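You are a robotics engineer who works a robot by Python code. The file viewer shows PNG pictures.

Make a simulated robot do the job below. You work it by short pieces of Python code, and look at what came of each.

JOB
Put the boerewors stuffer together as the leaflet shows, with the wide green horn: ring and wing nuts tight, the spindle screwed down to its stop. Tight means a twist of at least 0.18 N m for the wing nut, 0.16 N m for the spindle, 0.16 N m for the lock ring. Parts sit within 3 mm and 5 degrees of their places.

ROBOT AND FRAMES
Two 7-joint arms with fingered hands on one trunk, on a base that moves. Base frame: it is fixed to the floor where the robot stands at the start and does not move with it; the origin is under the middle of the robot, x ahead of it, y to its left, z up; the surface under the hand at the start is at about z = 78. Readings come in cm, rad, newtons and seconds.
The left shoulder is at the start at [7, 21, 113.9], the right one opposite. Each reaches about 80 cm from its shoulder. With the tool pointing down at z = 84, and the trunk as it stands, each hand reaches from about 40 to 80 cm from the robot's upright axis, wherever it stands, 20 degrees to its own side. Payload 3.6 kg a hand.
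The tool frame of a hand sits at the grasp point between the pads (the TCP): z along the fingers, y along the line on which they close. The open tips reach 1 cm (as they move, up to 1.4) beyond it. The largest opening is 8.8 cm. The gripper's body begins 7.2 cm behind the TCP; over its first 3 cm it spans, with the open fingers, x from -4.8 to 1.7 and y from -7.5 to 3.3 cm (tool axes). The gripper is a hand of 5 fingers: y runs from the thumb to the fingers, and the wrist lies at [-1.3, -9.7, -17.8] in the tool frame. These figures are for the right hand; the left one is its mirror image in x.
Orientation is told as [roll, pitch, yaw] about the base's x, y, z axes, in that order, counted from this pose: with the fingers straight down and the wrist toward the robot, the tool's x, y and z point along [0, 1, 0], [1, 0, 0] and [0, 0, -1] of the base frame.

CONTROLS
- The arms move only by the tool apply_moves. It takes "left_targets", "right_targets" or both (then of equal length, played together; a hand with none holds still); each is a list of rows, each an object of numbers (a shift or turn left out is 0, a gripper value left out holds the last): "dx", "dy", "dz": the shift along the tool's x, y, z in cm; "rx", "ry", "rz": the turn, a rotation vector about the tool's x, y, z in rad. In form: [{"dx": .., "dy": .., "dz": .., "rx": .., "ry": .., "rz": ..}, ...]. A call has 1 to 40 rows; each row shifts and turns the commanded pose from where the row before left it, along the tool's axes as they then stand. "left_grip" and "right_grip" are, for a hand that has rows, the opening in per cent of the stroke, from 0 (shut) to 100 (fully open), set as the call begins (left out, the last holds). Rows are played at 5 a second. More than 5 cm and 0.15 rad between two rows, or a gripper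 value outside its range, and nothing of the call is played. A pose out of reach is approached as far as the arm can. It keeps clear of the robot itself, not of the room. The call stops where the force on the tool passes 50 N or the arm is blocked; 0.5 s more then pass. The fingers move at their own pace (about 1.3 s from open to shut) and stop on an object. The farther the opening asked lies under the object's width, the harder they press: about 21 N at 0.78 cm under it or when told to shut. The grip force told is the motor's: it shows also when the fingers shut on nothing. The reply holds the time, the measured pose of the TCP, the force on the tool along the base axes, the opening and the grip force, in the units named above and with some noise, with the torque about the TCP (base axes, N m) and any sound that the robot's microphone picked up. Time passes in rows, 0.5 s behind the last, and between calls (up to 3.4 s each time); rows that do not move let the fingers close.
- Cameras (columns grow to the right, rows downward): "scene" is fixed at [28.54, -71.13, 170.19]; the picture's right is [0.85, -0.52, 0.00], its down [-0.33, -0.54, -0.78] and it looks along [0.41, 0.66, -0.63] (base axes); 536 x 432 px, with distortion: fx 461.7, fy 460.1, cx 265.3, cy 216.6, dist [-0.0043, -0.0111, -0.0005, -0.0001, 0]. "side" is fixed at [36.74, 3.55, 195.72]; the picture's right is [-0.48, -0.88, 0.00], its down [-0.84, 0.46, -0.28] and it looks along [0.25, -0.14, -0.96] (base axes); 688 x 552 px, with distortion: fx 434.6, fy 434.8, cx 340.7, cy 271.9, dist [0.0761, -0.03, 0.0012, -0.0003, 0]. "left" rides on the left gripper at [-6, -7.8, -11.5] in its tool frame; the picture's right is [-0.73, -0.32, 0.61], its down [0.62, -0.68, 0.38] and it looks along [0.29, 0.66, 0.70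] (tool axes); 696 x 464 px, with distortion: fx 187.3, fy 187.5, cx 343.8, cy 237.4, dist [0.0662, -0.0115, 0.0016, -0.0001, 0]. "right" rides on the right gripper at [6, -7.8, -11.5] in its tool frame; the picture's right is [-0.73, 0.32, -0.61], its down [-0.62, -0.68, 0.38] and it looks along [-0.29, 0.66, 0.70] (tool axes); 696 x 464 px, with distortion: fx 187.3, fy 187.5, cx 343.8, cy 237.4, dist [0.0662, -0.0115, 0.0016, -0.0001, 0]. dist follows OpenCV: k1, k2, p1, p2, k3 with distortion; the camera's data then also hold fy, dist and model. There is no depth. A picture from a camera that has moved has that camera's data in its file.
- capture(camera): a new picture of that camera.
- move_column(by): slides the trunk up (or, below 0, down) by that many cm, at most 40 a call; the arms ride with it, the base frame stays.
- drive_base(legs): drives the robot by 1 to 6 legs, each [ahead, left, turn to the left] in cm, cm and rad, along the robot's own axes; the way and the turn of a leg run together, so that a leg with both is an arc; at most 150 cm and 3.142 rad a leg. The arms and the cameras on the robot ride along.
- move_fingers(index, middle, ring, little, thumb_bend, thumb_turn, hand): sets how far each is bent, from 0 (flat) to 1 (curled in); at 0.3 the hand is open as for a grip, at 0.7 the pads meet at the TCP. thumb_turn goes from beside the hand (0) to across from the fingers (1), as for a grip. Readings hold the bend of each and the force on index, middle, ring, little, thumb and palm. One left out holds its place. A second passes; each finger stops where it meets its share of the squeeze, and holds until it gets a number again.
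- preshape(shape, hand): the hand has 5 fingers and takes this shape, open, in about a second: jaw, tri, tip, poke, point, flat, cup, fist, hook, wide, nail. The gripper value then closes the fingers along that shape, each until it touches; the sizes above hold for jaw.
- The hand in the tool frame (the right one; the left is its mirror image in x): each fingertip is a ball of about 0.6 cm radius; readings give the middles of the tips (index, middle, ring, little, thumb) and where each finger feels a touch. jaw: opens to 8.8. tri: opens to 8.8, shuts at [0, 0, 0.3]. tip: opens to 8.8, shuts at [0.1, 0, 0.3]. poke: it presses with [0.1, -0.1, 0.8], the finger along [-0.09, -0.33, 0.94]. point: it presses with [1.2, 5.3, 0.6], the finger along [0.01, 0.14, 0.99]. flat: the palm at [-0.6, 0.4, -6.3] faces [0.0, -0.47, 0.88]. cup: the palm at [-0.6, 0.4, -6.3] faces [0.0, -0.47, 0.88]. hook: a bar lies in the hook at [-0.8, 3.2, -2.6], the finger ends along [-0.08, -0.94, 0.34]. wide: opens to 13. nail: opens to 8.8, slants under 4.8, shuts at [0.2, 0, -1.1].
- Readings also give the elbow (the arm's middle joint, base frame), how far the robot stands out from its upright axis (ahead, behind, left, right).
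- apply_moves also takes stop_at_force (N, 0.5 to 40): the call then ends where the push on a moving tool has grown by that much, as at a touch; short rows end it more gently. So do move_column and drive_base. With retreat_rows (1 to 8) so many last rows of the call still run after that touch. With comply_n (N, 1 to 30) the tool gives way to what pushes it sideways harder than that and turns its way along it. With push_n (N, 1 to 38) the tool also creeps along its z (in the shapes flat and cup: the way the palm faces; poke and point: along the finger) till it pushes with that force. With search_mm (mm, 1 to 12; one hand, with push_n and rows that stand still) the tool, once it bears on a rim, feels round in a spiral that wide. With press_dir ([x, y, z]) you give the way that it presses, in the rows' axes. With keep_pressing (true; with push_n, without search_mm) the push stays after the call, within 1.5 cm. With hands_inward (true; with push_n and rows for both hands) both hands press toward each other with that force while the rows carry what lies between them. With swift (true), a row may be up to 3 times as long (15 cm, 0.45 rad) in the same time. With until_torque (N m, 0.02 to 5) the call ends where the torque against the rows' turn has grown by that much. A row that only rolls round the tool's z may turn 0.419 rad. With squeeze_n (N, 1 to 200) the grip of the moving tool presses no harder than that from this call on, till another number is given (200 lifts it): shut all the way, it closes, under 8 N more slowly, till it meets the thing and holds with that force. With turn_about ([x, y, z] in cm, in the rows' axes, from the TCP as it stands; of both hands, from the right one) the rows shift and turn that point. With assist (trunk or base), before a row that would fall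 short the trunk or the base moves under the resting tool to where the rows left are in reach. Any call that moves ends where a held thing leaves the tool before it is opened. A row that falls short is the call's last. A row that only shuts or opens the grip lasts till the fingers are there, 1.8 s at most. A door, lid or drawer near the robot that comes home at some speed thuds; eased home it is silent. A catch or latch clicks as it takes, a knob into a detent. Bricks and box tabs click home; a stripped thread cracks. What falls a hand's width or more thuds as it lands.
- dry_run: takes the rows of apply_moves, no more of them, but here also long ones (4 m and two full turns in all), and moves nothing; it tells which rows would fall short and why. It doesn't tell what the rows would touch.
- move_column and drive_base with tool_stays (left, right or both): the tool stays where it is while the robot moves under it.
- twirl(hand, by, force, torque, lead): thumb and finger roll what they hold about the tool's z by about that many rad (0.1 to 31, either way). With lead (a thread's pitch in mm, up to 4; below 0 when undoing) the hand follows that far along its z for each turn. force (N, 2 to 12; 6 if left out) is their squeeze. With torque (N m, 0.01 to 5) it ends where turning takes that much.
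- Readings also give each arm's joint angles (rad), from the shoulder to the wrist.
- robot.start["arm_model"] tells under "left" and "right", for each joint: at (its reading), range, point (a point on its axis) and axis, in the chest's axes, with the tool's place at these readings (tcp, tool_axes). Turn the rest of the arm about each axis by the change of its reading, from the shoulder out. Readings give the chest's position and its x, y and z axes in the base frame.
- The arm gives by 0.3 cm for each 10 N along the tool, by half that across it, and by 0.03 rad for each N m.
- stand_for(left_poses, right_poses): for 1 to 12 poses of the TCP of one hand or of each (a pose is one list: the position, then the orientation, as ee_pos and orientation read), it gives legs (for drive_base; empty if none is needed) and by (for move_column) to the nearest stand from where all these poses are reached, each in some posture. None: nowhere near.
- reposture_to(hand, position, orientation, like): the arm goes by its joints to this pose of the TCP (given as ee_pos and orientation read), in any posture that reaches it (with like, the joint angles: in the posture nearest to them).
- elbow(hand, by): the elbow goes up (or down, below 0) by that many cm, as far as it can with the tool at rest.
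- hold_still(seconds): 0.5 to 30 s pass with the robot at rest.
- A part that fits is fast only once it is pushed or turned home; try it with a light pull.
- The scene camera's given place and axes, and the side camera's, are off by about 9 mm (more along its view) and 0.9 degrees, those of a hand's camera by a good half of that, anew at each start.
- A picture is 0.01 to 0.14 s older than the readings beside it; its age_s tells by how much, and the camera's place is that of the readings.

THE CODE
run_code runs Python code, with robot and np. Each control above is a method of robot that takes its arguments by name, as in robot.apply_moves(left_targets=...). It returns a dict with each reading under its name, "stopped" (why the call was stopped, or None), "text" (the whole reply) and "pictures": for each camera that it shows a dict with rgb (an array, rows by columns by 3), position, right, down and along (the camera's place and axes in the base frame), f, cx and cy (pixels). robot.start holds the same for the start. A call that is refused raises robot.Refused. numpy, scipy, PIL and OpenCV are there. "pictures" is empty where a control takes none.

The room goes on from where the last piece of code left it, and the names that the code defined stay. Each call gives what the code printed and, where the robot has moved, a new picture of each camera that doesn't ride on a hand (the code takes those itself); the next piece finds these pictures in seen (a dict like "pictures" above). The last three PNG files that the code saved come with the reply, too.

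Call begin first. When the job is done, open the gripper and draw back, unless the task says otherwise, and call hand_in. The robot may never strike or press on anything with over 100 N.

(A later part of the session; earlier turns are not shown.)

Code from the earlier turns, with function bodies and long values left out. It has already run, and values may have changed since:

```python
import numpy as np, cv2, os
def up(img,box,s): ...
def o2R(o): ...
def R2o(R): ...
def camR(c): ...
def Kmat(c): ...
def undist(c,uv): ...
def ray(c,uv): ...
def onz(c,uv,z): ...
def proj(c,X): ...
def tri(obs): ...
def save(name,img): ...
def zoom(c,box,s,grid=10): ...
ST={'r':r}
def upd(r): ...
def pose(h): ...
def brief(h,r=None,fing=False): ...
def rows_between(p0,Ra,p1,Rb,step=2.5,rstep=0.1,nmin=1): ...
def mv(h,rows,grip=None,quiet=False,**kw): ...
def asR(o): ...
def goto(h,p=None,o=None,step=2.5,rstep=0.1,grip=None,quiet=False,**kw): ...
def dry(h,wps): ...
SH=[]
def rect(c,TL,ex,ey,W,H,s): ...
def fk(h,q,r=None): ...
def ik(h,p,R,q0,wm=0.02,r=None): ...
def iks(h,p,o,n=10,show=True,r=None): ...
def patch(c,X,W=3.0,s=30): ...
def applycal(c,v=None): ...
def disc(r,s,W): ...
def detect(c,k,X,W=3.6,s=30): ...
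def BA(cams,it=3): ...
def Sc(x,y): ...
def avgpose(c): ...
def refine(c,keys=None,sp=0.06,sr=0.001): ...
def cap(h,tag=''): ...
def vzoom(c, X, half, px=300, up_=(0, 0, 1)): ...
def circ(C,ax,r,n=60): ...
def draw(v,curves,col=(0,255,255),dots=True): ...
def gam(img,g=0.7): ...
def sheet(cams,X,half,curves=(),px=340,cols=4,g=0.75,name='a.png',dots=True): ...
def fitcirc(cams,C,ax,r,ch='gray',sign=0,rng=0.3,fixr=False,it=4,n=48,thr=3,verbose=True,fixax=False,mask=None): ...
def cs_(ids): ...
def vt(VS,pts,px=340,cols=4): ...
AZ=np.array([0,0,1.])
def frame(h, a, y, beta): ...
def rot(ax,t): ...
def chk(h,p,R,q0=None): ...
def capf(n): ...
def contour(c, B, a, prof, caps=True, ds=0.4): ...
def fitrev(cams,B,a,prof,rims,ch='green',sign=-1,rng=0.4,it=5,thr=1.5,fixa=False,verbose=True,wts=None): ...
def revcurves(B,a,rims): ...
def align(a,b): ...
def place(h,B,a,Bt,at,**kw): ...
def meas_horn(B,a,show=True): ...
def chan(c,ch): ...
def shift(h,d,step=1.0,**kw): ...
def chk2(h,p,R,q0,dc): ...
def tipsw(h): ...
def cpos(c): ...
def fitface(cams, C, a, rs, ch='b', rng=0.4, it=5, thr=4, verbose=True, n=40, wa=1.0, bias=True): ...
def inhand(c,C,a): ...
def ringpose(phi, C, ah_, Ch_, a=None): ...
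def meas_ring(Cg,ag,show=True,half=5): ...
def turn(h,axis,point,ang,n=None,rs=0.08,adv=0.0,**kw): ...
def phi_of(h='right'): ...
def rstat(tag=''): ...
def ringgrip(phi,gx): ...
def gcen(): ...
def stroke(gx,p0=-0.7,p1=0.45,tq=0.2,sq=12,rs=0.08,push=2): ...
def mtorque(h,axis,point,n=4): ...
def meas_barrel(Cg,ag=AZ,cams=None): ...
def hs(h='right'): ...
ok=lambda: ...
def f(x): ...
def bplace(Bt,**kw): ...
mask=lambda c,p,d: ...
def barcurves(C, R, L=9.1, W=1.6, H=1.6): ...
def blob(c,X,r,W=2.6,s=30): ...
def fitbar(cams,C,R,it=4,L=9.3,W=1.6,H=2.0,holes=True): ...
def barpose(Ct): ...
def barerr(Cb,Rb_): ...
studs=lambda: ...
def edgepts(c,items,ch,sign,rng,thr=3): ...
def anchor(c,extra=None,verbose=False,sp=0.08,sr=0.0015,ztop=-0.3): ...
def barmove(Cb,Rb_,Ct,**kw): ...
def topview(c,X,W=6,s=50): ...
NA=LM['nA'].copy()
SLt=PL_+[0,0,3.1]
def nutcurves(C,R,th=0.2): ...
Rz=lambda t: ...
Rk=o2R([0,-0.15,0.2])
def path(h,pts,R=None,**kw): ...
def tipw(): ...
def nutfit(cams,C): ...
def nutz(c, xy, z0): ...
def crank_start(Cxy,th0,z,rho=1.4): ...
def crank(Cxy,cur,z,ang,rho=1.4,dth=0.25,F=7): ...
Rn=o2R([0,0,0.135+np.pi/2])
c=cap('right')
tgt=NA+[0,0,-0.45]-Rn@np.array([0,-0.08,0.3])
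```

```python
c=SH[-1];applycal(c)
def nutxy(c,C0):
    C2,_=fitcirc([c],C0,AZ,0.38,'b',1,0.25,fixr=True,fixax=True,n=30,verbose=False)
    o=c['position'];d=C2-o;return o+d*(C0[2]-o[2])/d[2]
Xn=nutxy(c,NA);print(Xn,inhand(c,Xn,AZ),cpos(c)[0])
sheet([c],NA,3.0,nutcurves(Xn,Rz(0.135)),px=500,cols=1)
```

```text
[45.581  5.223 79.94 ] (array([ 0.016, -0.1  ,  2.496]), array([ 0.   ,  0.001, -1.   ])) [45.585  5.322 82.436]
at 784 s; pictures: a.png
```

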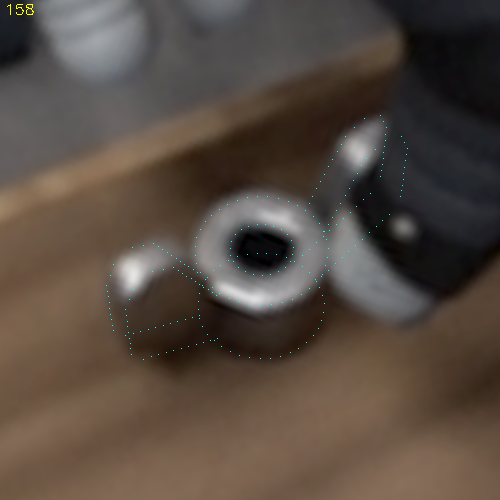

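```python
p,R=pose('right')
r=goto('right',[45.58,5.33,79.87],Rn,step=0.5,stop_at_force=3);hs()
r=mv('right',[dict(dz=0)]*5,grip=0,squeeze_n=3);hs()
r=mv('right',[dict(dz=0)]*3,grip=0,squeeze_n=7);hs()
brief('right',fing=True)
r=shift('right',[0,0,3],step=0.6);hs()
c=cap('right');p,R=cpos(c)
X0=p+R@np.array([0.07,-0.12,-0.08])
Xn=nutxy(c,X0);print(inhand(c,Xn,AZ))
sheet([c],X0,3.0,nutcurves(Xn,Rz(0.135)),px=500,cols=1)
```

```text
t785.2 right p[45.48, 5.28, 79.93] o[0.003, 0.0, 1.707] F[0.7, -0.6, 0.4] T[0.01, 0.0, 0.01] w2.88 g0.2 ff[0.0, 0.0, 0.0, 0.0, 0.0, 0.1] stop=None | right joints allow a turn about the tool's z of: [0.175, -1.047]
   touch None
t786.9 right p[45.49, 5.25, 79.95] o[0.003, 0.0, 1.707] F[0.13, -0.15, 0.44] T[-0.03, 0.02, 0.02] w0.83 g3.2 ff[2.7, 0.8, 0.0, 0.1, 3.5, 0.0] stop=None | right joints allow a turn about the tool's z of: [0.175, -1.047]
   touch [[0.63, 0.75, 0.49], [-0.51, 0.67, 0.23], None, None, [0.16, -0.76, 0.34]]
t787.7 right p[45.48, 5.26, 79.94] o[0.003, 0.0, 1.707] F[-0.29, 0.21, 0.28] T[0.0, -0.01, 0.0] w0.93 g4.9 ff[3.7, 1.7, 0.0, 0.1, 5.2, 0.0] stop=None | right joints allow a turn about the tool's z of: [0.175, -1.047]
   touch [[0.7, 0.92, 0.36], [-0.5, 0.65, 0.27], None, None, [0.1, -0.56, 0.31]]
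t787.7 right p[45.48, 5.26, 79.94] o[0.003, 0.0, 1.707] F[-0.29, 0.21, 0.28] T[0.0, -0.01, 0.0] w0.93 g4.9 ff[3.7, 1.7, 0.0, 0.1, 5.2, 0.0] stop=None | right joints allow a turn about the tool's z of: [0.175, -1.047]
   tips[[0.78, 1.19, 0.32], [-0.71, 1.2, 0.31], [-2.03, -0.53, -5.28], [-3.11, -0.56, -5.69], [-0.17, -1.11, 0.28]] bend[0.65, 0.65, 1.0, 1.0, 0.67, 1.0] q[1.182, 0.265, -1.864, 1.286, 1.874, -0.618, -0.963] elbow[34.47, -26.56, 111.64]
t789.2 right p[45.62, 5.24, 82.91] o[0.001, 0.0, 1.707] F[0.5, 0.5, -1.1] T[-0.01, -0.03, -0.01] w0.88 g5.2 ff[3.7, 1.4, 0.0, 0.1, 5.1, 0.1] stop=None | right joints allow a turn about the tool's z of: [0.175, -1.047]
   touch [[0.53, 0.85, 0.39], [-0.5, 0.67, 0.38], None, None, [0.12, -0.69, 0.32]]
(array([ 0.06 ,  0.089, -0.08 ]), array([ 0.001,  0.   , -1.   ]))
at 790 s; pictures: scene, side, a.png
```

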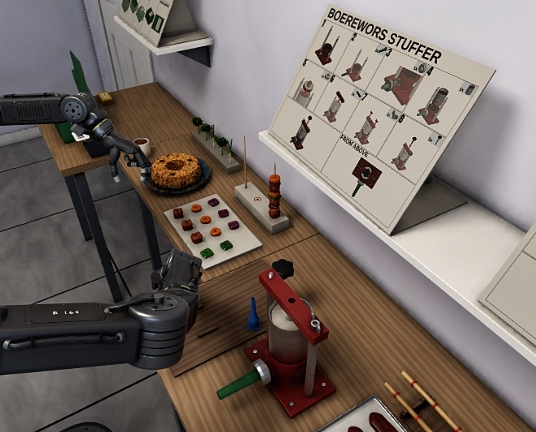

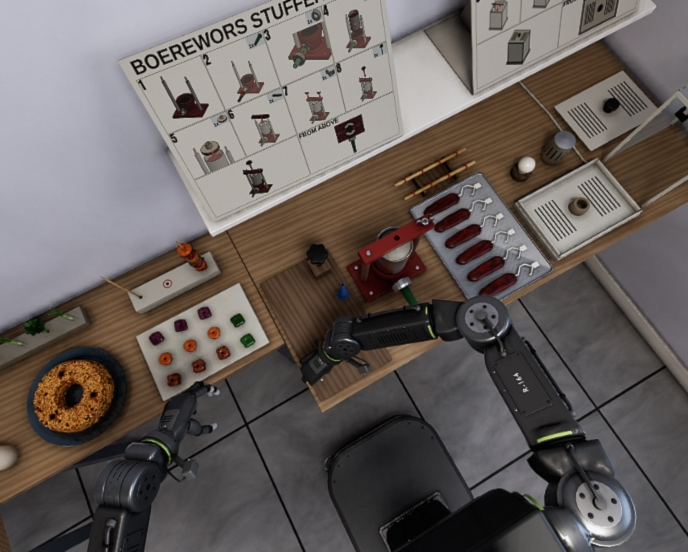

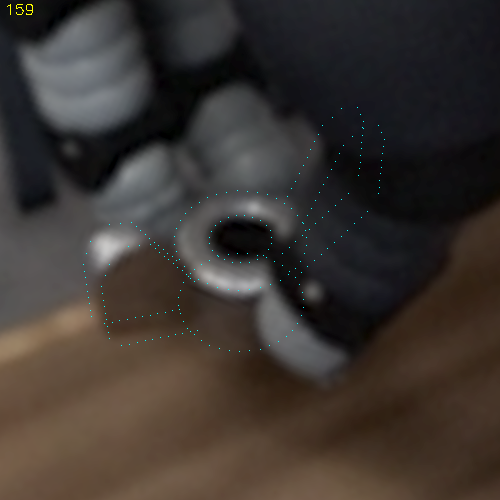

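```python
NhA=np.array([0.03,0.14,0.0])
goto('right',[45.6,5.2,108],Rn,step=2.5,quiet=True)
R1=o2R([0,0,1.0])
goto('right',[52,-14,110],[0,0,1.2],step=2.5,quiet=True)
goto('right',SLt+[0,0,4.5]-R1@NhA,R1,step=2.0);hs()
goto('left',[52,8,104],[-0.6,-0.2,-0.6],step=3,quiet=True)
goto('left',[54,-1,103],[-0.7,-0.2,-0.6],step=2)
c=cap('right');anchor(c,verbose=True)
c2=cap('left');anchor(c2,verbose=True)
p,R=cpos(c);X=p+R@NhA;print(p,X,pose('right')[0])
cur=nutcurves(X,Rz(1.0-np.pi/2))+[circ(SLt,AZ,0.4,30)]
sheet([c,c2],(X+SLt)/2,4.5,cur,px=500,cols=2)
```

```text
t796.6 right p[62.17, -17.61, 107.49] o[0.001, -0.003, 0.994] F[-0.1, 0.1, 0.2] T[-0.03, 0.03, -0.01] w0.87 g7.1 ff[5.4, 1.9, 0.0, 0.0, 6.7, 0.0] stop=None | right joints allow a turn about the tool's z of: [2.269, -0.698]
   touch [[0.57, 0.74, 0.39], [-0.49, 0.73, 0.3], None, None, [0.09, -0.65, 0.31]]
t800.1 left p[54.0, -1.03, 102.95] o[-0.698, -0.206, -0.598] F[-0.2, -0.3, -1.6] T[0.0, 0.02, -0.05] w4.74 g0.1 ff[0.0, 0.0, 0.0, 0.1, 0.1, 0.0] stop=None | left joints allow a turn about the tool's z of: [1.222, -2.269]
160 3 63 [-0.083  0.063  0.052  0.     0.001  0.001] med 0.64
161 1 75 [ 0.05  -0.     0.349 -0.    -0.     0.   ] med 0.34
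[ 62.08  -17.76  107.431] [ 62.131 -17.626 107.431] [ 62.13 -17.75 107.47]
at 801 s; pictures: scene, side, a.png
```

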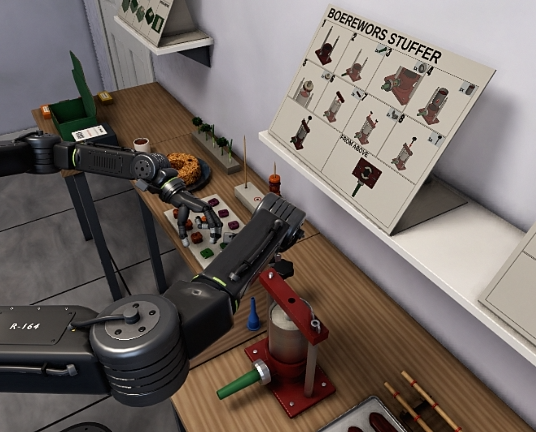

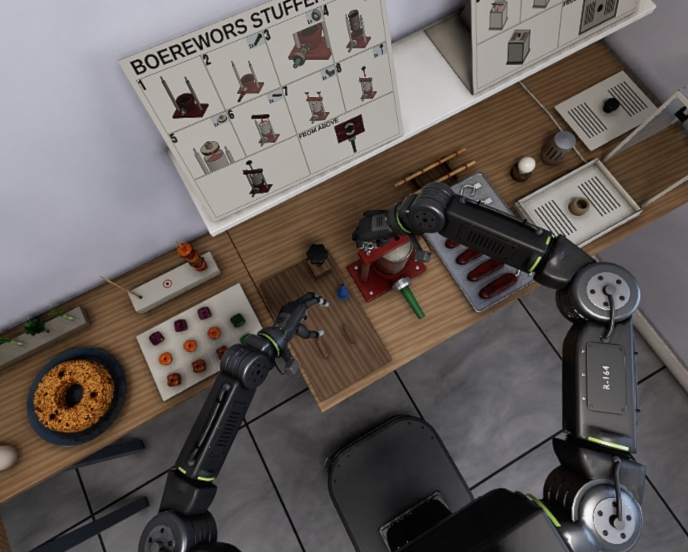

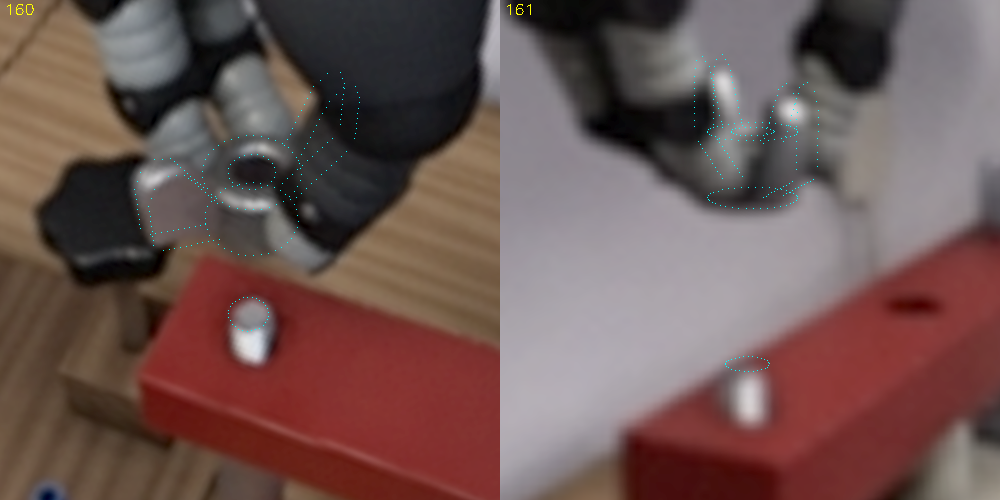

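```python
goto('right',SLt+[0.05,0.04,1.7]-R1@NhA,R1,step=0.8,stop_at_force=3);hs()
c=cap('right');anchor(c,verbose=True)
c2=cap('left');anchor(c2,verbose=True)
p,R=cpos(c);X=p+R@NhA;print(p,X,pose('right')[0],nutxy(c,X))
cur=nutcurves(X,Rz(1.0-np.pi/2))+[circ(SLt,AZ,0.4,30)]
sheet([c,c2],(X+SLt)/2,3,cur,px=500,cols=2)
```

```text
t803.5 right p[62.13, -17.57, 104.88] o[-0.005, -0.004, 1.006] F[0.3, 0.6, -0.5] T[0.0, 0.02, -0.02] w0.66 g5.1 ff[4.0, 0.9, 0.0, 0.0, 5.0, 0.0] stop=None | right joints allow a turn about the tool's z of: [2.443, -0.698]
   touch [[0.65, 0.73, 0.43], [-0.5, 0.73, 0.42], None, None, [0.09, -0.58, 0.23]]
162 3 51 [-0.053 -0.019  0.005 -0.    -0.     0.001] med 0.62
163 1 76 [ 0.044  0.002  0.34   0.    -0.     0.001] med 0.39
[ 62.059 -17.498 104.834] [ 62.109 -17.364 104.834] [ 62.12 -17.58 104.87] [ 62.108 -17.382 104.834]
at 805 s; pictures: scene, side, a.png
```

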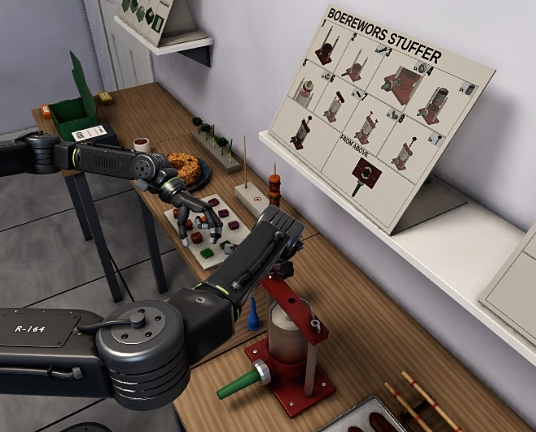

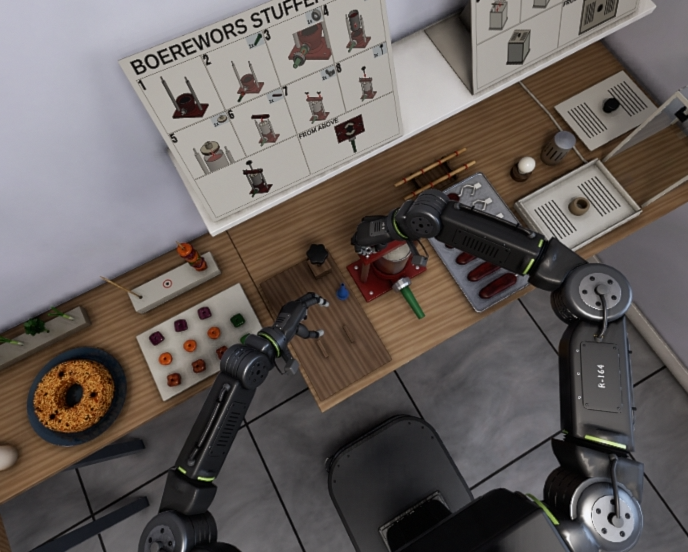

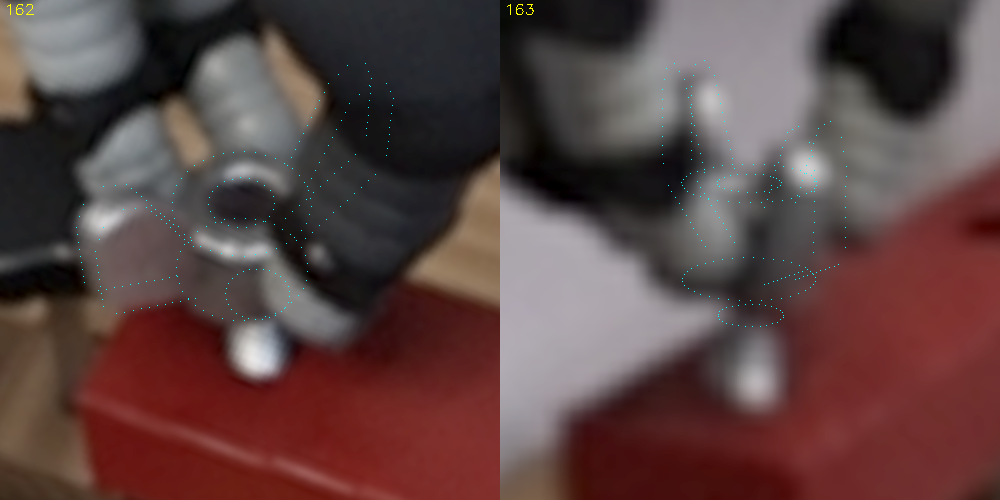

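```python
p0,R=pose('right')
goto('right',p0+[0.08,-0.15,-0.35],R1,step=0.5,stop_at_force=3)
c=cap('right');anchor(c,verbose=True)
p,R=cpos(c);X=p+R@NhA;print(p,X,pose('right')[0],nutxy(c,X))
cur=nutcurves(X,Rz(1.0-np.pi/2))+[circ(SLt,AZ,0.4,30)]
sheet([c],(X+SLt)/2,3,cur,px=500,cols=1)
```

```text
t805.2 right p[62.19, -17.53, 104.66] o[0.007, -0.001, 0.995] F[-0.6, -0.2, -0.3] T[0.03, 0.0, 0.0] w0.94 g5.0 ff[4.4, 1.0, 0.0, 0.0, 5.1, 0.1] stop=None | right joints allow a turn about the tool's z of: [2.443, -0.698]
164 3 49 [-0.101  0.129  0.126 -0.     0.     0.   ] med 0.59
[ 62.192 -17.601 104.436] [ 62.243 -17.468 104.437] [ 62.19 -17.55 104.66] [ 62.239 -17.489 104.437]
at 806 s; pictures: scene, side, a.png
```

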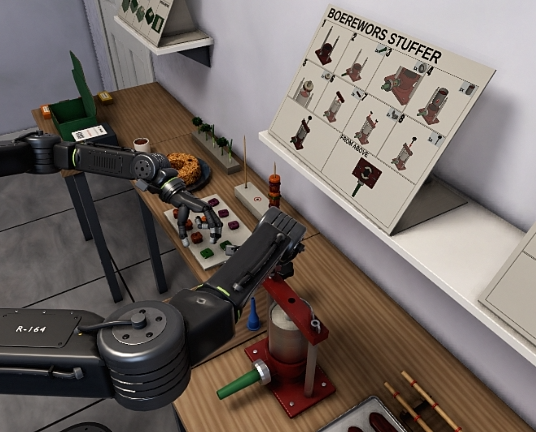

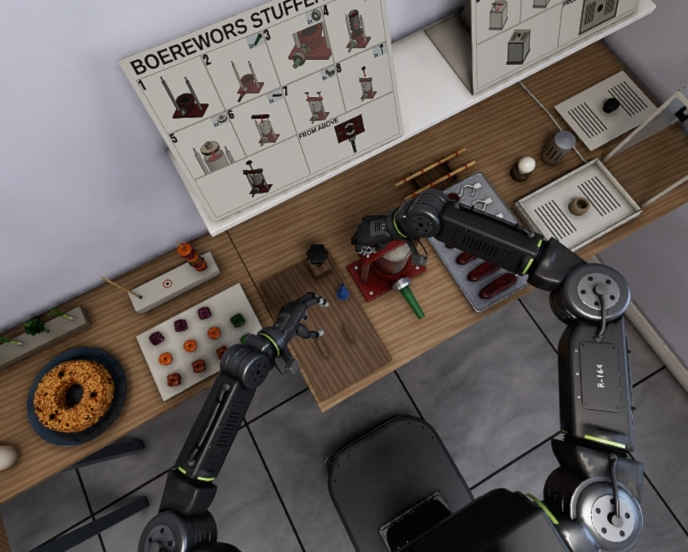

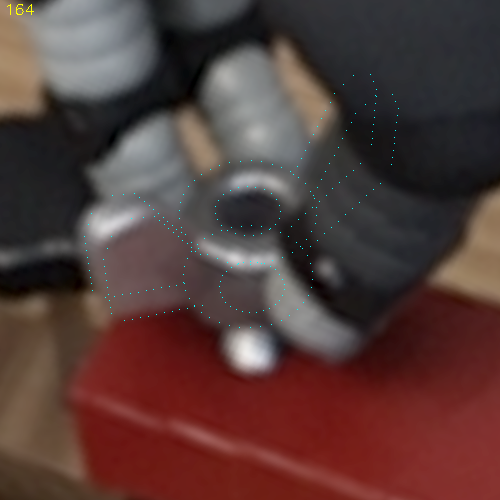

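```python
p0,R=pose('right')
r=goto('right',[p0[0]-0.03,p0[1]-0.08,103.7],R1,step=0.12,stop_at_force=2.5);hs()
print(mtorque('right',-AZ,SLt,2))
c=cap('right');anchor(c,verbose=True)
c2=cap('left');anchor(c2,verbose=True)
p,R=cpos(c);X=p+R@NhA;print(p,X,pose('right')[0],nutxy(c,X),nutz(c,SLt[:2],X[2]))
cur=nutcurves(X,Rz(1.0-np.pi/2))+[circ(SLt,AZ,0.4,30)]
sheet([c,c2],(X+SLt)/2,3,cur,px=500,cols=2)
```

```text
t807.6 right p[62.15, -17.52, 103.96] o[-0.002, 0.006, 0.998] F[2.1, 0.7, -0.9] T[0.01, -0.02, 0.02] w0.83 g5.5 ff[4.4, 1.8, 0.0, 0.0, 4.5, 0.0] stop=stopped in row 7 (right hand): the force on the tool changed by as much as was asked; the commanded pose now lies on the row's line, as far along as the tool got | right joints allow a turn about the tool's z of: [2.443, -0.698] / stopped in row 7 (right hand): the force on the tool changed by as much as was asked; the commanded pose now lies on the row's line, as far along as the tool got
   touch [[0.65, 0.79, 0.36], [-0.64, 0.7, 0.34], None, None, [0.08, -0.56, 0.26]]
(np.float64(-0.00020749999999998824), array([ 1.77 ,  0.415, -0.175]), array([ 0.   , -0.015,  0.   ]))
165 3 51 [-0.048  0.084  0.034 -0.001 -0.     0.   ] med 0.46
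166 1 73 [ 0.04   0.009  0.345 -0.     0.     0.   ] med 0.40
[ 62.092 -17.623 103.876] [ 62.143 -17.489 103.875] [ 62.14 -17.54 103.96] [ 62.214 -17.539 103.875] (np.float64(103.90081469897297), np.float64(0.008088170172675819))
at 810 s; pictures: scene, side, a.png
```

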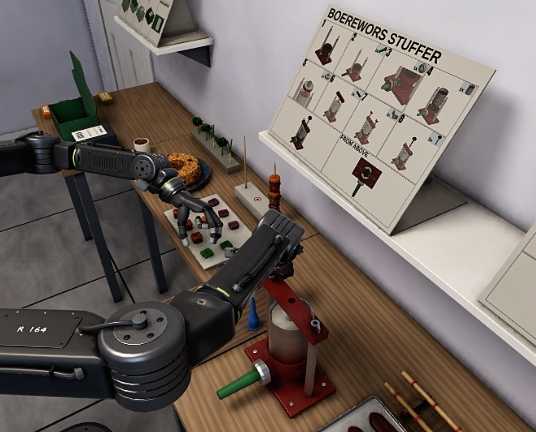

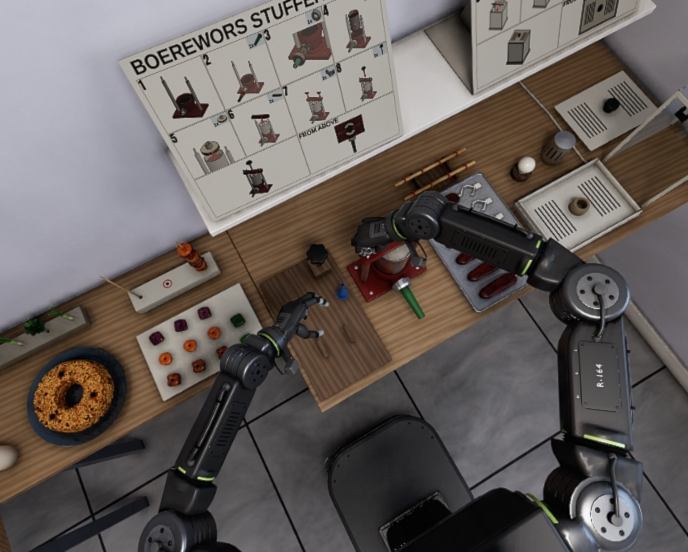

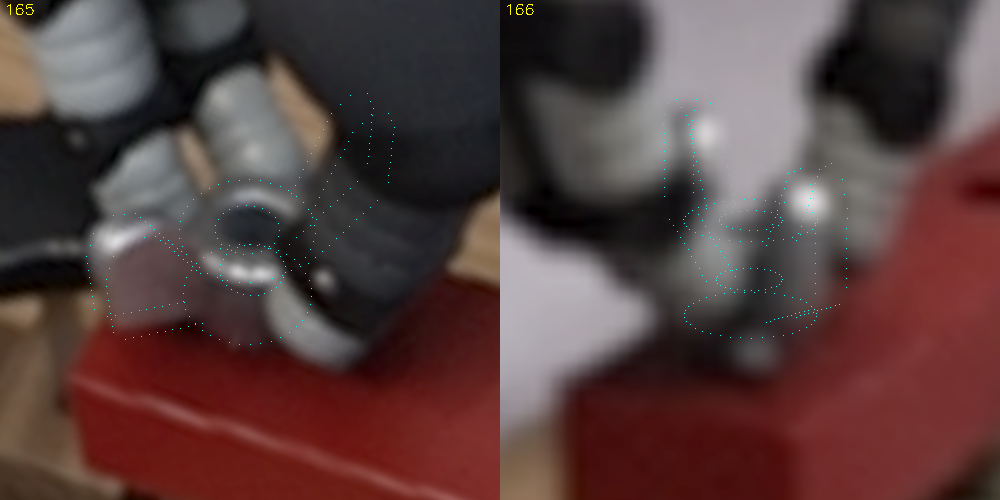

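```python
goto('left',[50,10,103],[-0.7,-0.2,-0.6],step=3,quiet=True)
p,R=pose('right');Sx=p+R@NhA+[0.04,-0.02,0]
r=turn('right',-AZ,Sx,2.1,rs=0.07,push_n=2.5,until_torque=0.1);hs()
print(mtorque('right',-AZ,Sx,2))
c=cap('right');anchor(c,verbose=True)
p,R=cpos(c);X=p+R@NhA;print(p,X,pose('right')[0],nutxy(c,X),nutz(c,SLt[:2],X[2]))
yaw=ST['r']['right_orientation'][2]
cur=nutcurves(X,Rz(yaw-np.pi/2))+[circ(SLt,AZ,0.4,30)]
sheet([c],(X+SLt)/2,3,cur,px=500,cols=1)
```

```text
t817.5 right p[62.2, -17.15, 103.68] o[0.007, 0.006, -1.1] F[1.2, -1.9, 2.6] T[-0.02, 0.02, 0.03] w0.84 g7.0 ff[6.4, 4.6, 0.0, 0.1, 6.1, 0.0] stop=None | right joints allow a turn about the tool's z of: [0.349, -2.793]
   touch [[0.45, 0.75, 0.29], [-0.63, 0.88, 0.67], None, None, [-0.03, -0.61, 0.33]]
(np.float64(0.047244695037473736), array([ 1.5  , -1.25 ,  2.655]), array([-0.04, -0.02,  0.05]))
167 2 81 [ 0.042 -0.098  0.121 -0.     0.    -0.001] med 0.67
[ 62.314 -17.36  103.692] [ 62.405 -17.471 103.691] [ 62.2  -17.17 103.68] [ 62.083 -17.73  103.691] (np.float64(103.93742059117831), np.float64(0.0788276808764567))
at 819 s; pictures: scene, side, a.png
```

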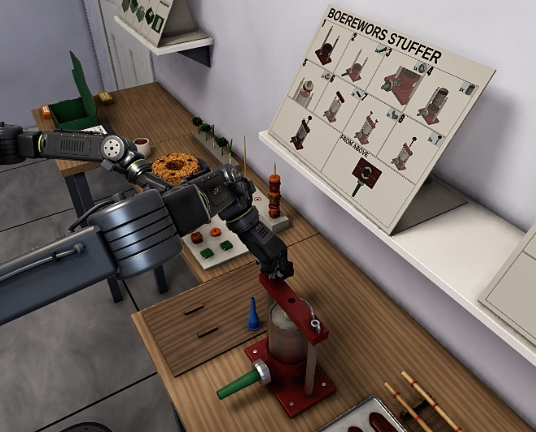

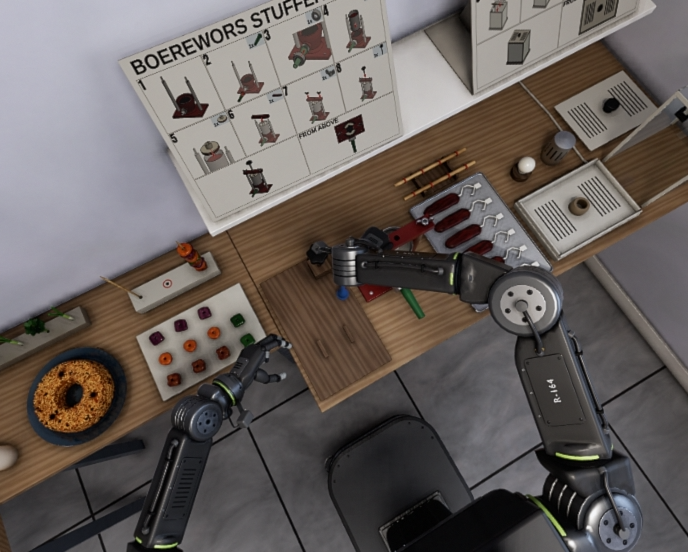

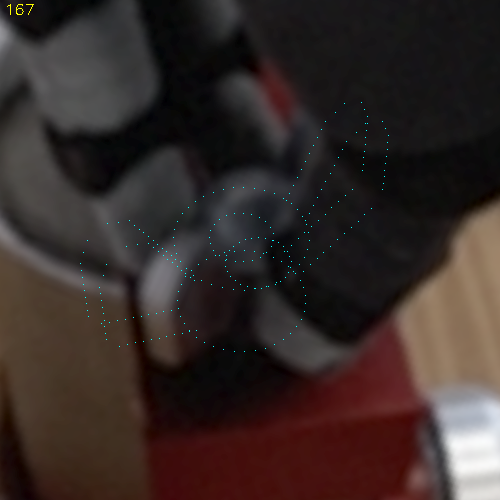

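```python
r=shift('right',[0,0,0.45],step=0.15,stop_at_force=5);hs()
print(mtorque('right',-AZ,Sx,2))
c=cap('right');anchor(c,verbose=True)
print(nutz(c,SLt[:2],103.9))
X=np.r_[SLt[:2],103.9]
sheet([c],X,3,nutcurves(X,Rz(-1.1-np.pi/2+0.6)),px=500,cols=1)
```

```text
t820.6 right p[62.28, -17.34, 104.08] o[0.006, 0.007, -1.095] F[0.8, -0.4, -2.7] T[0.01, -0.01, 0.0] w0.72 g7.4 ff[3.9, 4.2, 0.0, 0.1, 6.0, 0.0] stop=stopped in row 4 (right hand): the force on the tool changed by as much as was asked; the commanded pose now lies on the row's line, as far along as the tool got | right joints allow a turn about the tool's z of: [0.349, -2.793] / stopped in row 4 (right hand): the force on the tool changed by as much as was asked; the commanded pose now lies on the row's line, as far along as the tool got
   touch [[0.58, 0.74, 0.28], [-0.48, 0.88, 0.51], None, None, [-0.02, -0.65, 0.36]]
(np.float64(0.01975276644645161), array([ 0.835,  0.48 , -2.11 ]), array([0.   , 0.005, 0.02 ]))
168 2 87 [-0.037  0.074  0.243 -0.    -0.001 -0.001] med 0.61
(np.float64(103.84473024902887), np.float64(0.0981955792079105))
at 822 s; pictures: scene, side, a.png
```

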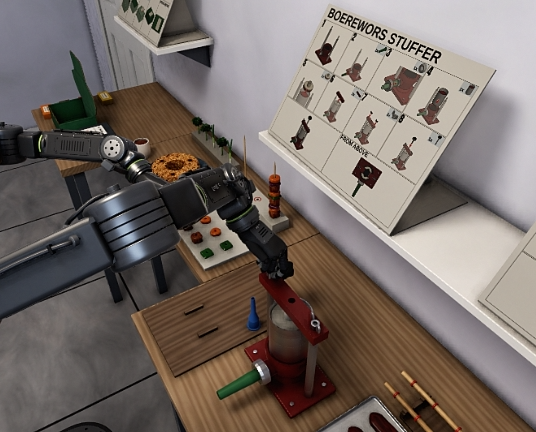

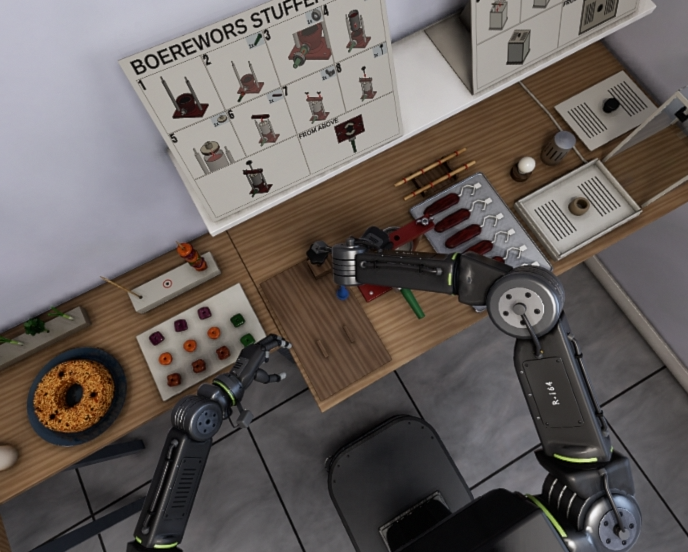

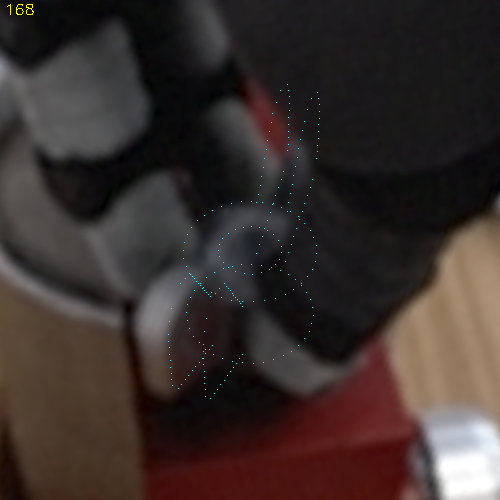

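```python
r=shift('right',[0,0,-0.15],step=0.15,quiet=True)
r=mv('right',[dict(dz=0)]*4,grip=32);hs()
r=shift('right',[0,0,4.0],step=0.8,stop_at_force=4)
goto('right',[61,-17.6,108.5],Rk,quiet=True)
upd(robot.preshape(shape='poke',hand='right'))
goto('left',[54,-1,103],[-0.7,-0.2,-0.6],step=3,quiet=True)
c=cap('right');anchor(c,verbose=True)
c2=cap('left');anchor(c2,verbose=True)
z=nutz(c,SLt[:2],103.85);print(z)
X=np.r_[SLt[:2],z[0]]
sheet([c,c2],X,3,nutcurves(X,Rz(0.97)),px=500,cols=2);brief('right',fing=True)
```

```text
t825.1 right p[62.17, -17.43, 103.82] o[0.006, 0.007, -1.099] F[0.52, 0.08, 0.36] T[0.01, 0.0, -0.01] w3.12 g0.1 ff[0.0, 0.0, 0.1, 0.0, 0.1, 0.0] stop=None | right joints allow a turn about the tool's z of: [0.349, -2.793]
   touch None
t827.3 right p[62.16, -17.31, 107.87] o[0.006, 0.007, -1.099] F[0.3, 0.8, 0.8] T[-0.02, -0.02, 0.0] w3.12 g0.1 ff[0.0, 0.0, 0.1, 0.1, 0.0, 0.0] stop=None | right joints allow a turn about the tool's z of: [0.175, -2.793]
169 3 74 [-0.192 -0.132 -0.092  0.     0.    -0.007] med 0.50
170 1 72 [ 0.077  0.031  0.197 -0.    -0.     0.001] med 0.48
(np.float64(103.85169295319018), np.float64(0.19310334392492612))
t834.6 right p[61.04, -17.68, 108.48] o[0.001, -0.145, 0.198] F[-0.26, -0.14, 0.03] T[-0.01, -0.01, 0.01] w0.0 g0.1 ff[0.0, 0.0, 0.0, 0.0, 0.0, 0.1] stop=None
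   tips[[0.18, -0.05, 0.21], [-0.67, -0.25, -4.03], [-2.13, -0.64, -4.59], [-3.07, -0.69, -5.24], [0.5, -0.3, -3.52]] bend[0.71, 0.93, 0.95, 0.96, 1.0, 1.0] q[2.009, 0.785, -2.152, 1.794, 1.086, -0.735, 1.11] elbow[29.13, -40.89, 133.05]
at 835 s; pictures: scene, side, a.png
```

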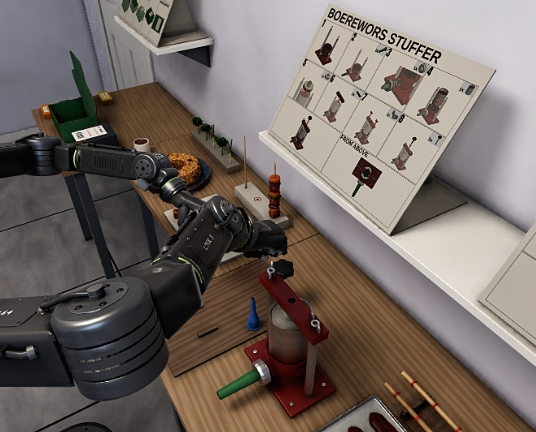

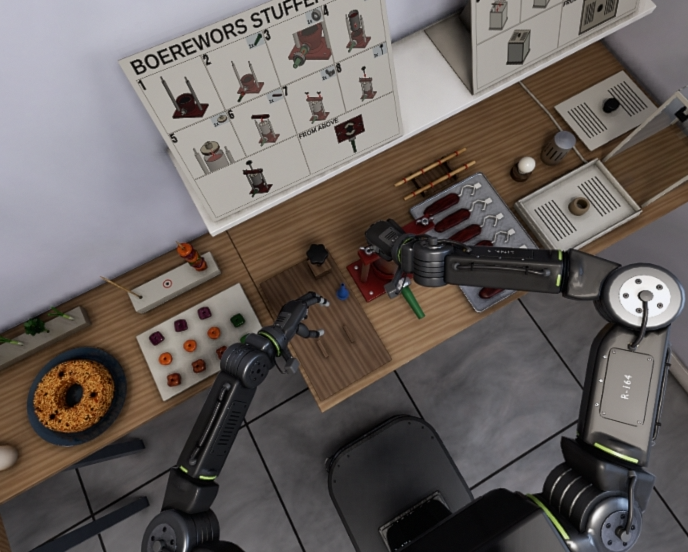

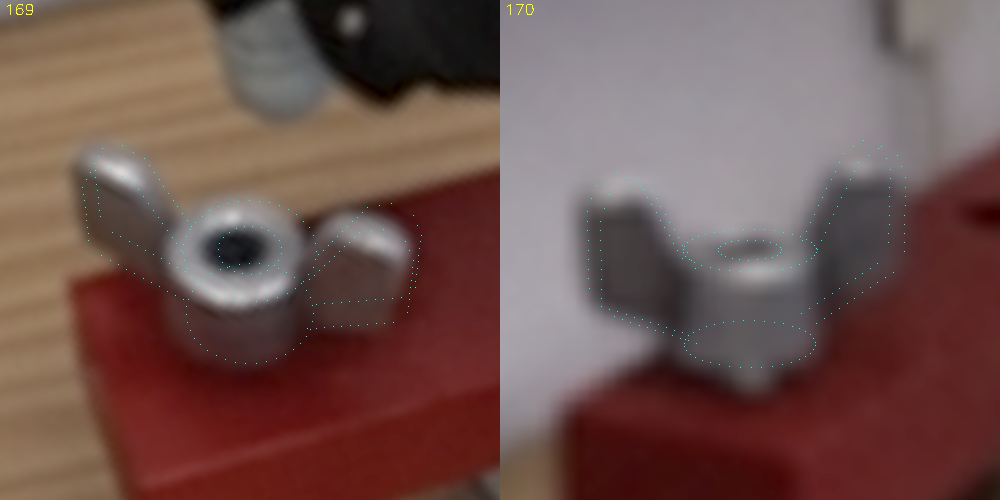

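```python
xy=SLt[:2].copy()
cur=crank_start(xy,0.97+np.pi/2,104.05)
zs=[104.05,104.0,103.95,103.9]
for z in zs:
    st,cur=crank(xy,cur,z,np.pi)
    if st: break
c2=cap('left');anchor(c2)
c=cap('right');anchor(c)
print(nutz(c,xy,103.6))
X=np.r_[xy,103.6]
sheet([c,c2],X,3,[circ(X,AZ,0.8,40),circ(X-[0,0,1.2],AZ,0.8,40)],px=500,cols=2)
```

```text
start err [-0.219  0.08   0.234] None
th 2.54 -> -0.50 rho 1.74 z 104.16 F [ 1.34  0.88 -0.31] tq 0.025 ff [2.1, 0.0, 0.1, 0.0, 0.1, 0.0] [-0.09, 0.15, 0.31] 
th -0.71 -> 2.41 rho 1.82 z 104.26 F [-1.02 -0.38  0.02] tq 0.018 ff [1.4, 0.0, 0.1, 0.0, 0.0, 0.0] [0.54, 0.42, 0.14] 
th 2.32 -> -0.75 rho 1.28 z 104.00 F [ 2.31  0.96 -0.44] tq 0.029 ff [2.3, 0.1, 0.0, 0.1, 0.1, 0.1] [0.08, -0.13, 0.31] 
th -0.93 -> 2.31 rho 1.61 z 104.21 F [-1.5  -0.77  0.12] tq 0.026 ff [2.2, 0.0, 0.1, 0.0, 0.0, 0.0] [0.21, 0.7, -0.22] 
(np.float64(103.5449022663013), np.float64(0.2644860007964409))
at 854 s; pictures: scene, side, a.png
```

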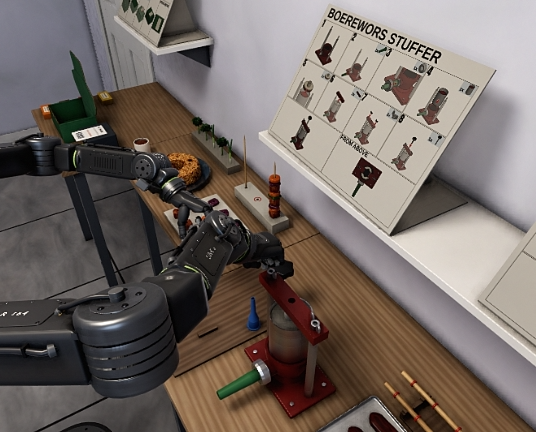

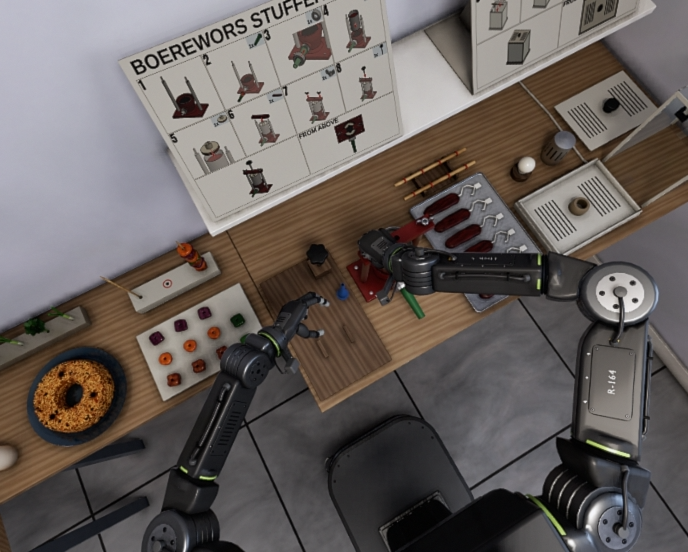

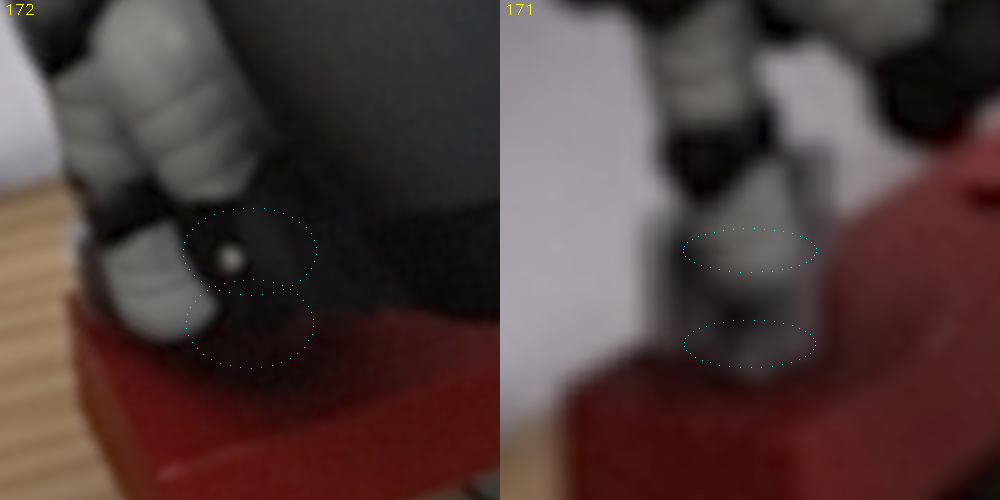

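```python
xy2=xy+[0.08,-0.05]
for z in [103.8,103.75,103.7,103.7,103.7,103.7]:
    st,cur=crank(xy2,cur,z,np.pi,F=6)
    if st: break
c2=cap('left');anchor(c2)
c=cap('right');anchor(c)
X=np.r_[xy,103.45]
sheet([c,c2],X,3,[circ(X,AZ,0.8,40),circ(X-[0,0,1.2],AZ,0.8,40)],px=500,cols=2);brief('right',fing=True)
```

```text
th 2.14 -> -1.29 rho 1.19 z 104.11 F [ 2.64  0.23 -0.59] tq 0.031 ff [3.3, 0.0, 0.1, 0.0, 0.0, 0.1] [0.54, -0.74, 0.13] 
th -1.11 -> 2.36 rho 1.91 z 104.35 F [-1.18 -0.71  1.25] tq 0.026 ff [2.0, 0.1, 0.0, 0.1, 0.1, 0.0] [0.41, 0.03, -0.41] 
th 1.92 -> -1.30 rho 1.16 z 103.84 F [ 0.13 -0.22 -0.19] tq 0.001 ff [0.1, 0.0, 0.1, 0.1, 0.1, 0.0] None 
th -1.33 -> 1.77 rho 1.61 z 103.96 F [-2.47 -0.22  0.49] tq 0.040 ff [2.3, 0.0, 0.1, 0.0, 0.1, 0.1] [-0.16, 0.63, 0.21] 
th 1.70 -> -0.84 rho 1.47 z 103.97 F [ 3.45  3.65 -0.32] tq 0.074 ff [3.8, 0.0, 0.1, 0.1, 0.0, 0.1] [0.03, -0.07, 0.27] stopped in row 13 (rig
t873.3 right p[63.03, -18.89, 104.17] o[-0.006, -0.151, 0.208] F[4.0, 3.64, -0.51] T[0.02, 0.01, 0.01] w0.0 g0.0 ff[5.8, 0.0, 0.1, 0.0, 0.0, 0.1] stop=None
   tips[[0.14, 0.25, 0.37], [-0.67, -0.25, -4.03], [-2.13, -0.64, -4.59], [-3.07, -0.69, -5.24], [0.49, -0.14, -3.51]] bend[0.7, 0.93, 0.95, 0.96, 1.0, 1.0] q[1.878, 0.775, -2.131, 1.693, 1.004, -0.66, 1.093] elbow[30.05, -40.72, 130.44]
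at 873 s; pictures: scene, side, a.png
```

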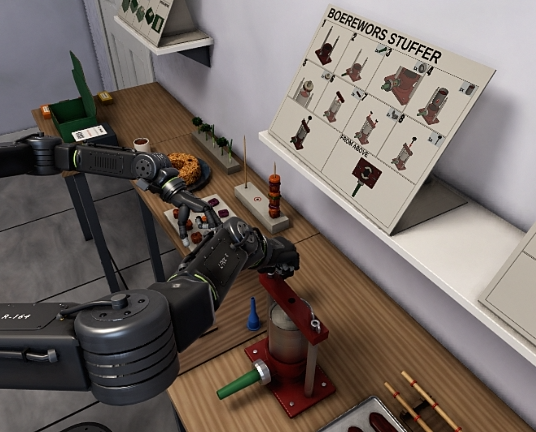

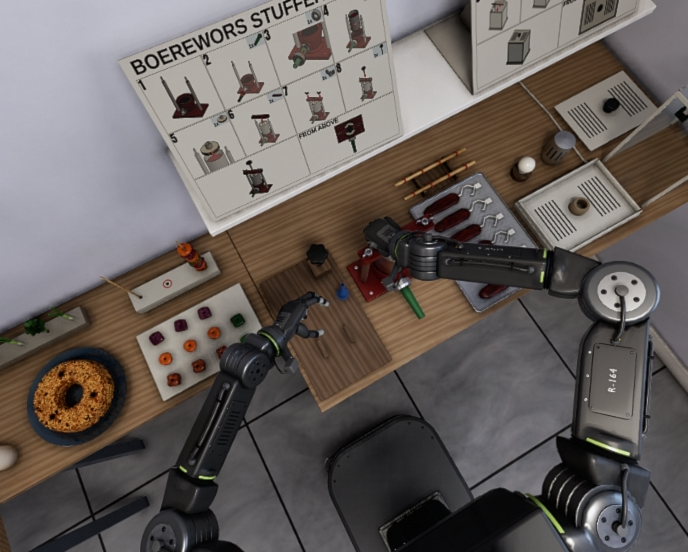

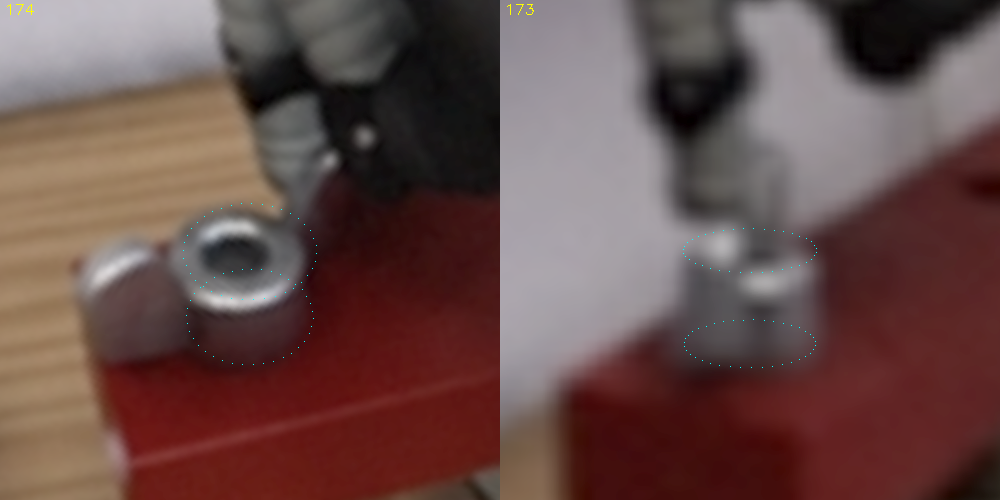

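```python
r=shift('right',[0.45,0.4,0.0],step=0.3,quiet=True)
r=shift('right',[0,0,4.0],step=0.8,stop_at_force=4)
goto('left',[50,10,103],[-0.7,-0.2,-0.6],step=3,quiet=True)
goto('right',[62.15,-17.5,108],[0,0,-0.5],quiet=True)
upd(robot.preshape(shape='tip',hand='right'))
r=mv('right',[dict(dz=0)]*4,grip=32)
c=cap('right');anchor(c,verbose=True)
z=nutz(c,xy,103.45);print(z,cpos(c)[0],pose('right')[0]);X=np.r_[xy,103.43];print(nutxy(c,X))
sheet([c],X,3,nutcurves(X,Rz(-1.3)),px=500,cols=1)
```

```text
t876.4 right p[63.25, -18.44, 108.2] o[-0.005, -0.15, 0.209] F[-0.5, -0.1, 0.7] T[0.01, 0.03, 0.0] w0.0 g0.1 ff[0.1, 0.0, 0.0, 0.0, 0.0, 0.0] stop=None | right joints allow a turn about the tool's z of: [1.745, -0.349]
t883.0 right p[62.14, -17.44, 108.12] o[0.003, -0.002, -0.504] F[0.04, -0.13, -0.14] T[0.01, 0.03, -0.04] w2.75 g0.0 ff[0.0, 0.1, 0.1, 0.0, 0.0, 0.0] stop=None | right joints allow a turn about the tool's z of: [0.873, -2.094]
175 2 92 [-0.055  0.044  0.203 -0.    -0.002 -0.   ] med 0.51
(np.float64(103.45541059963693), np.float64(0.0214923212907254)) [ 62.2   -17.503 107.999] [ 62.14 -17.44 108.12]
[ 62.178 -17.564 103.43 ]
at 884 s; pictures: scene, side, a.png
```

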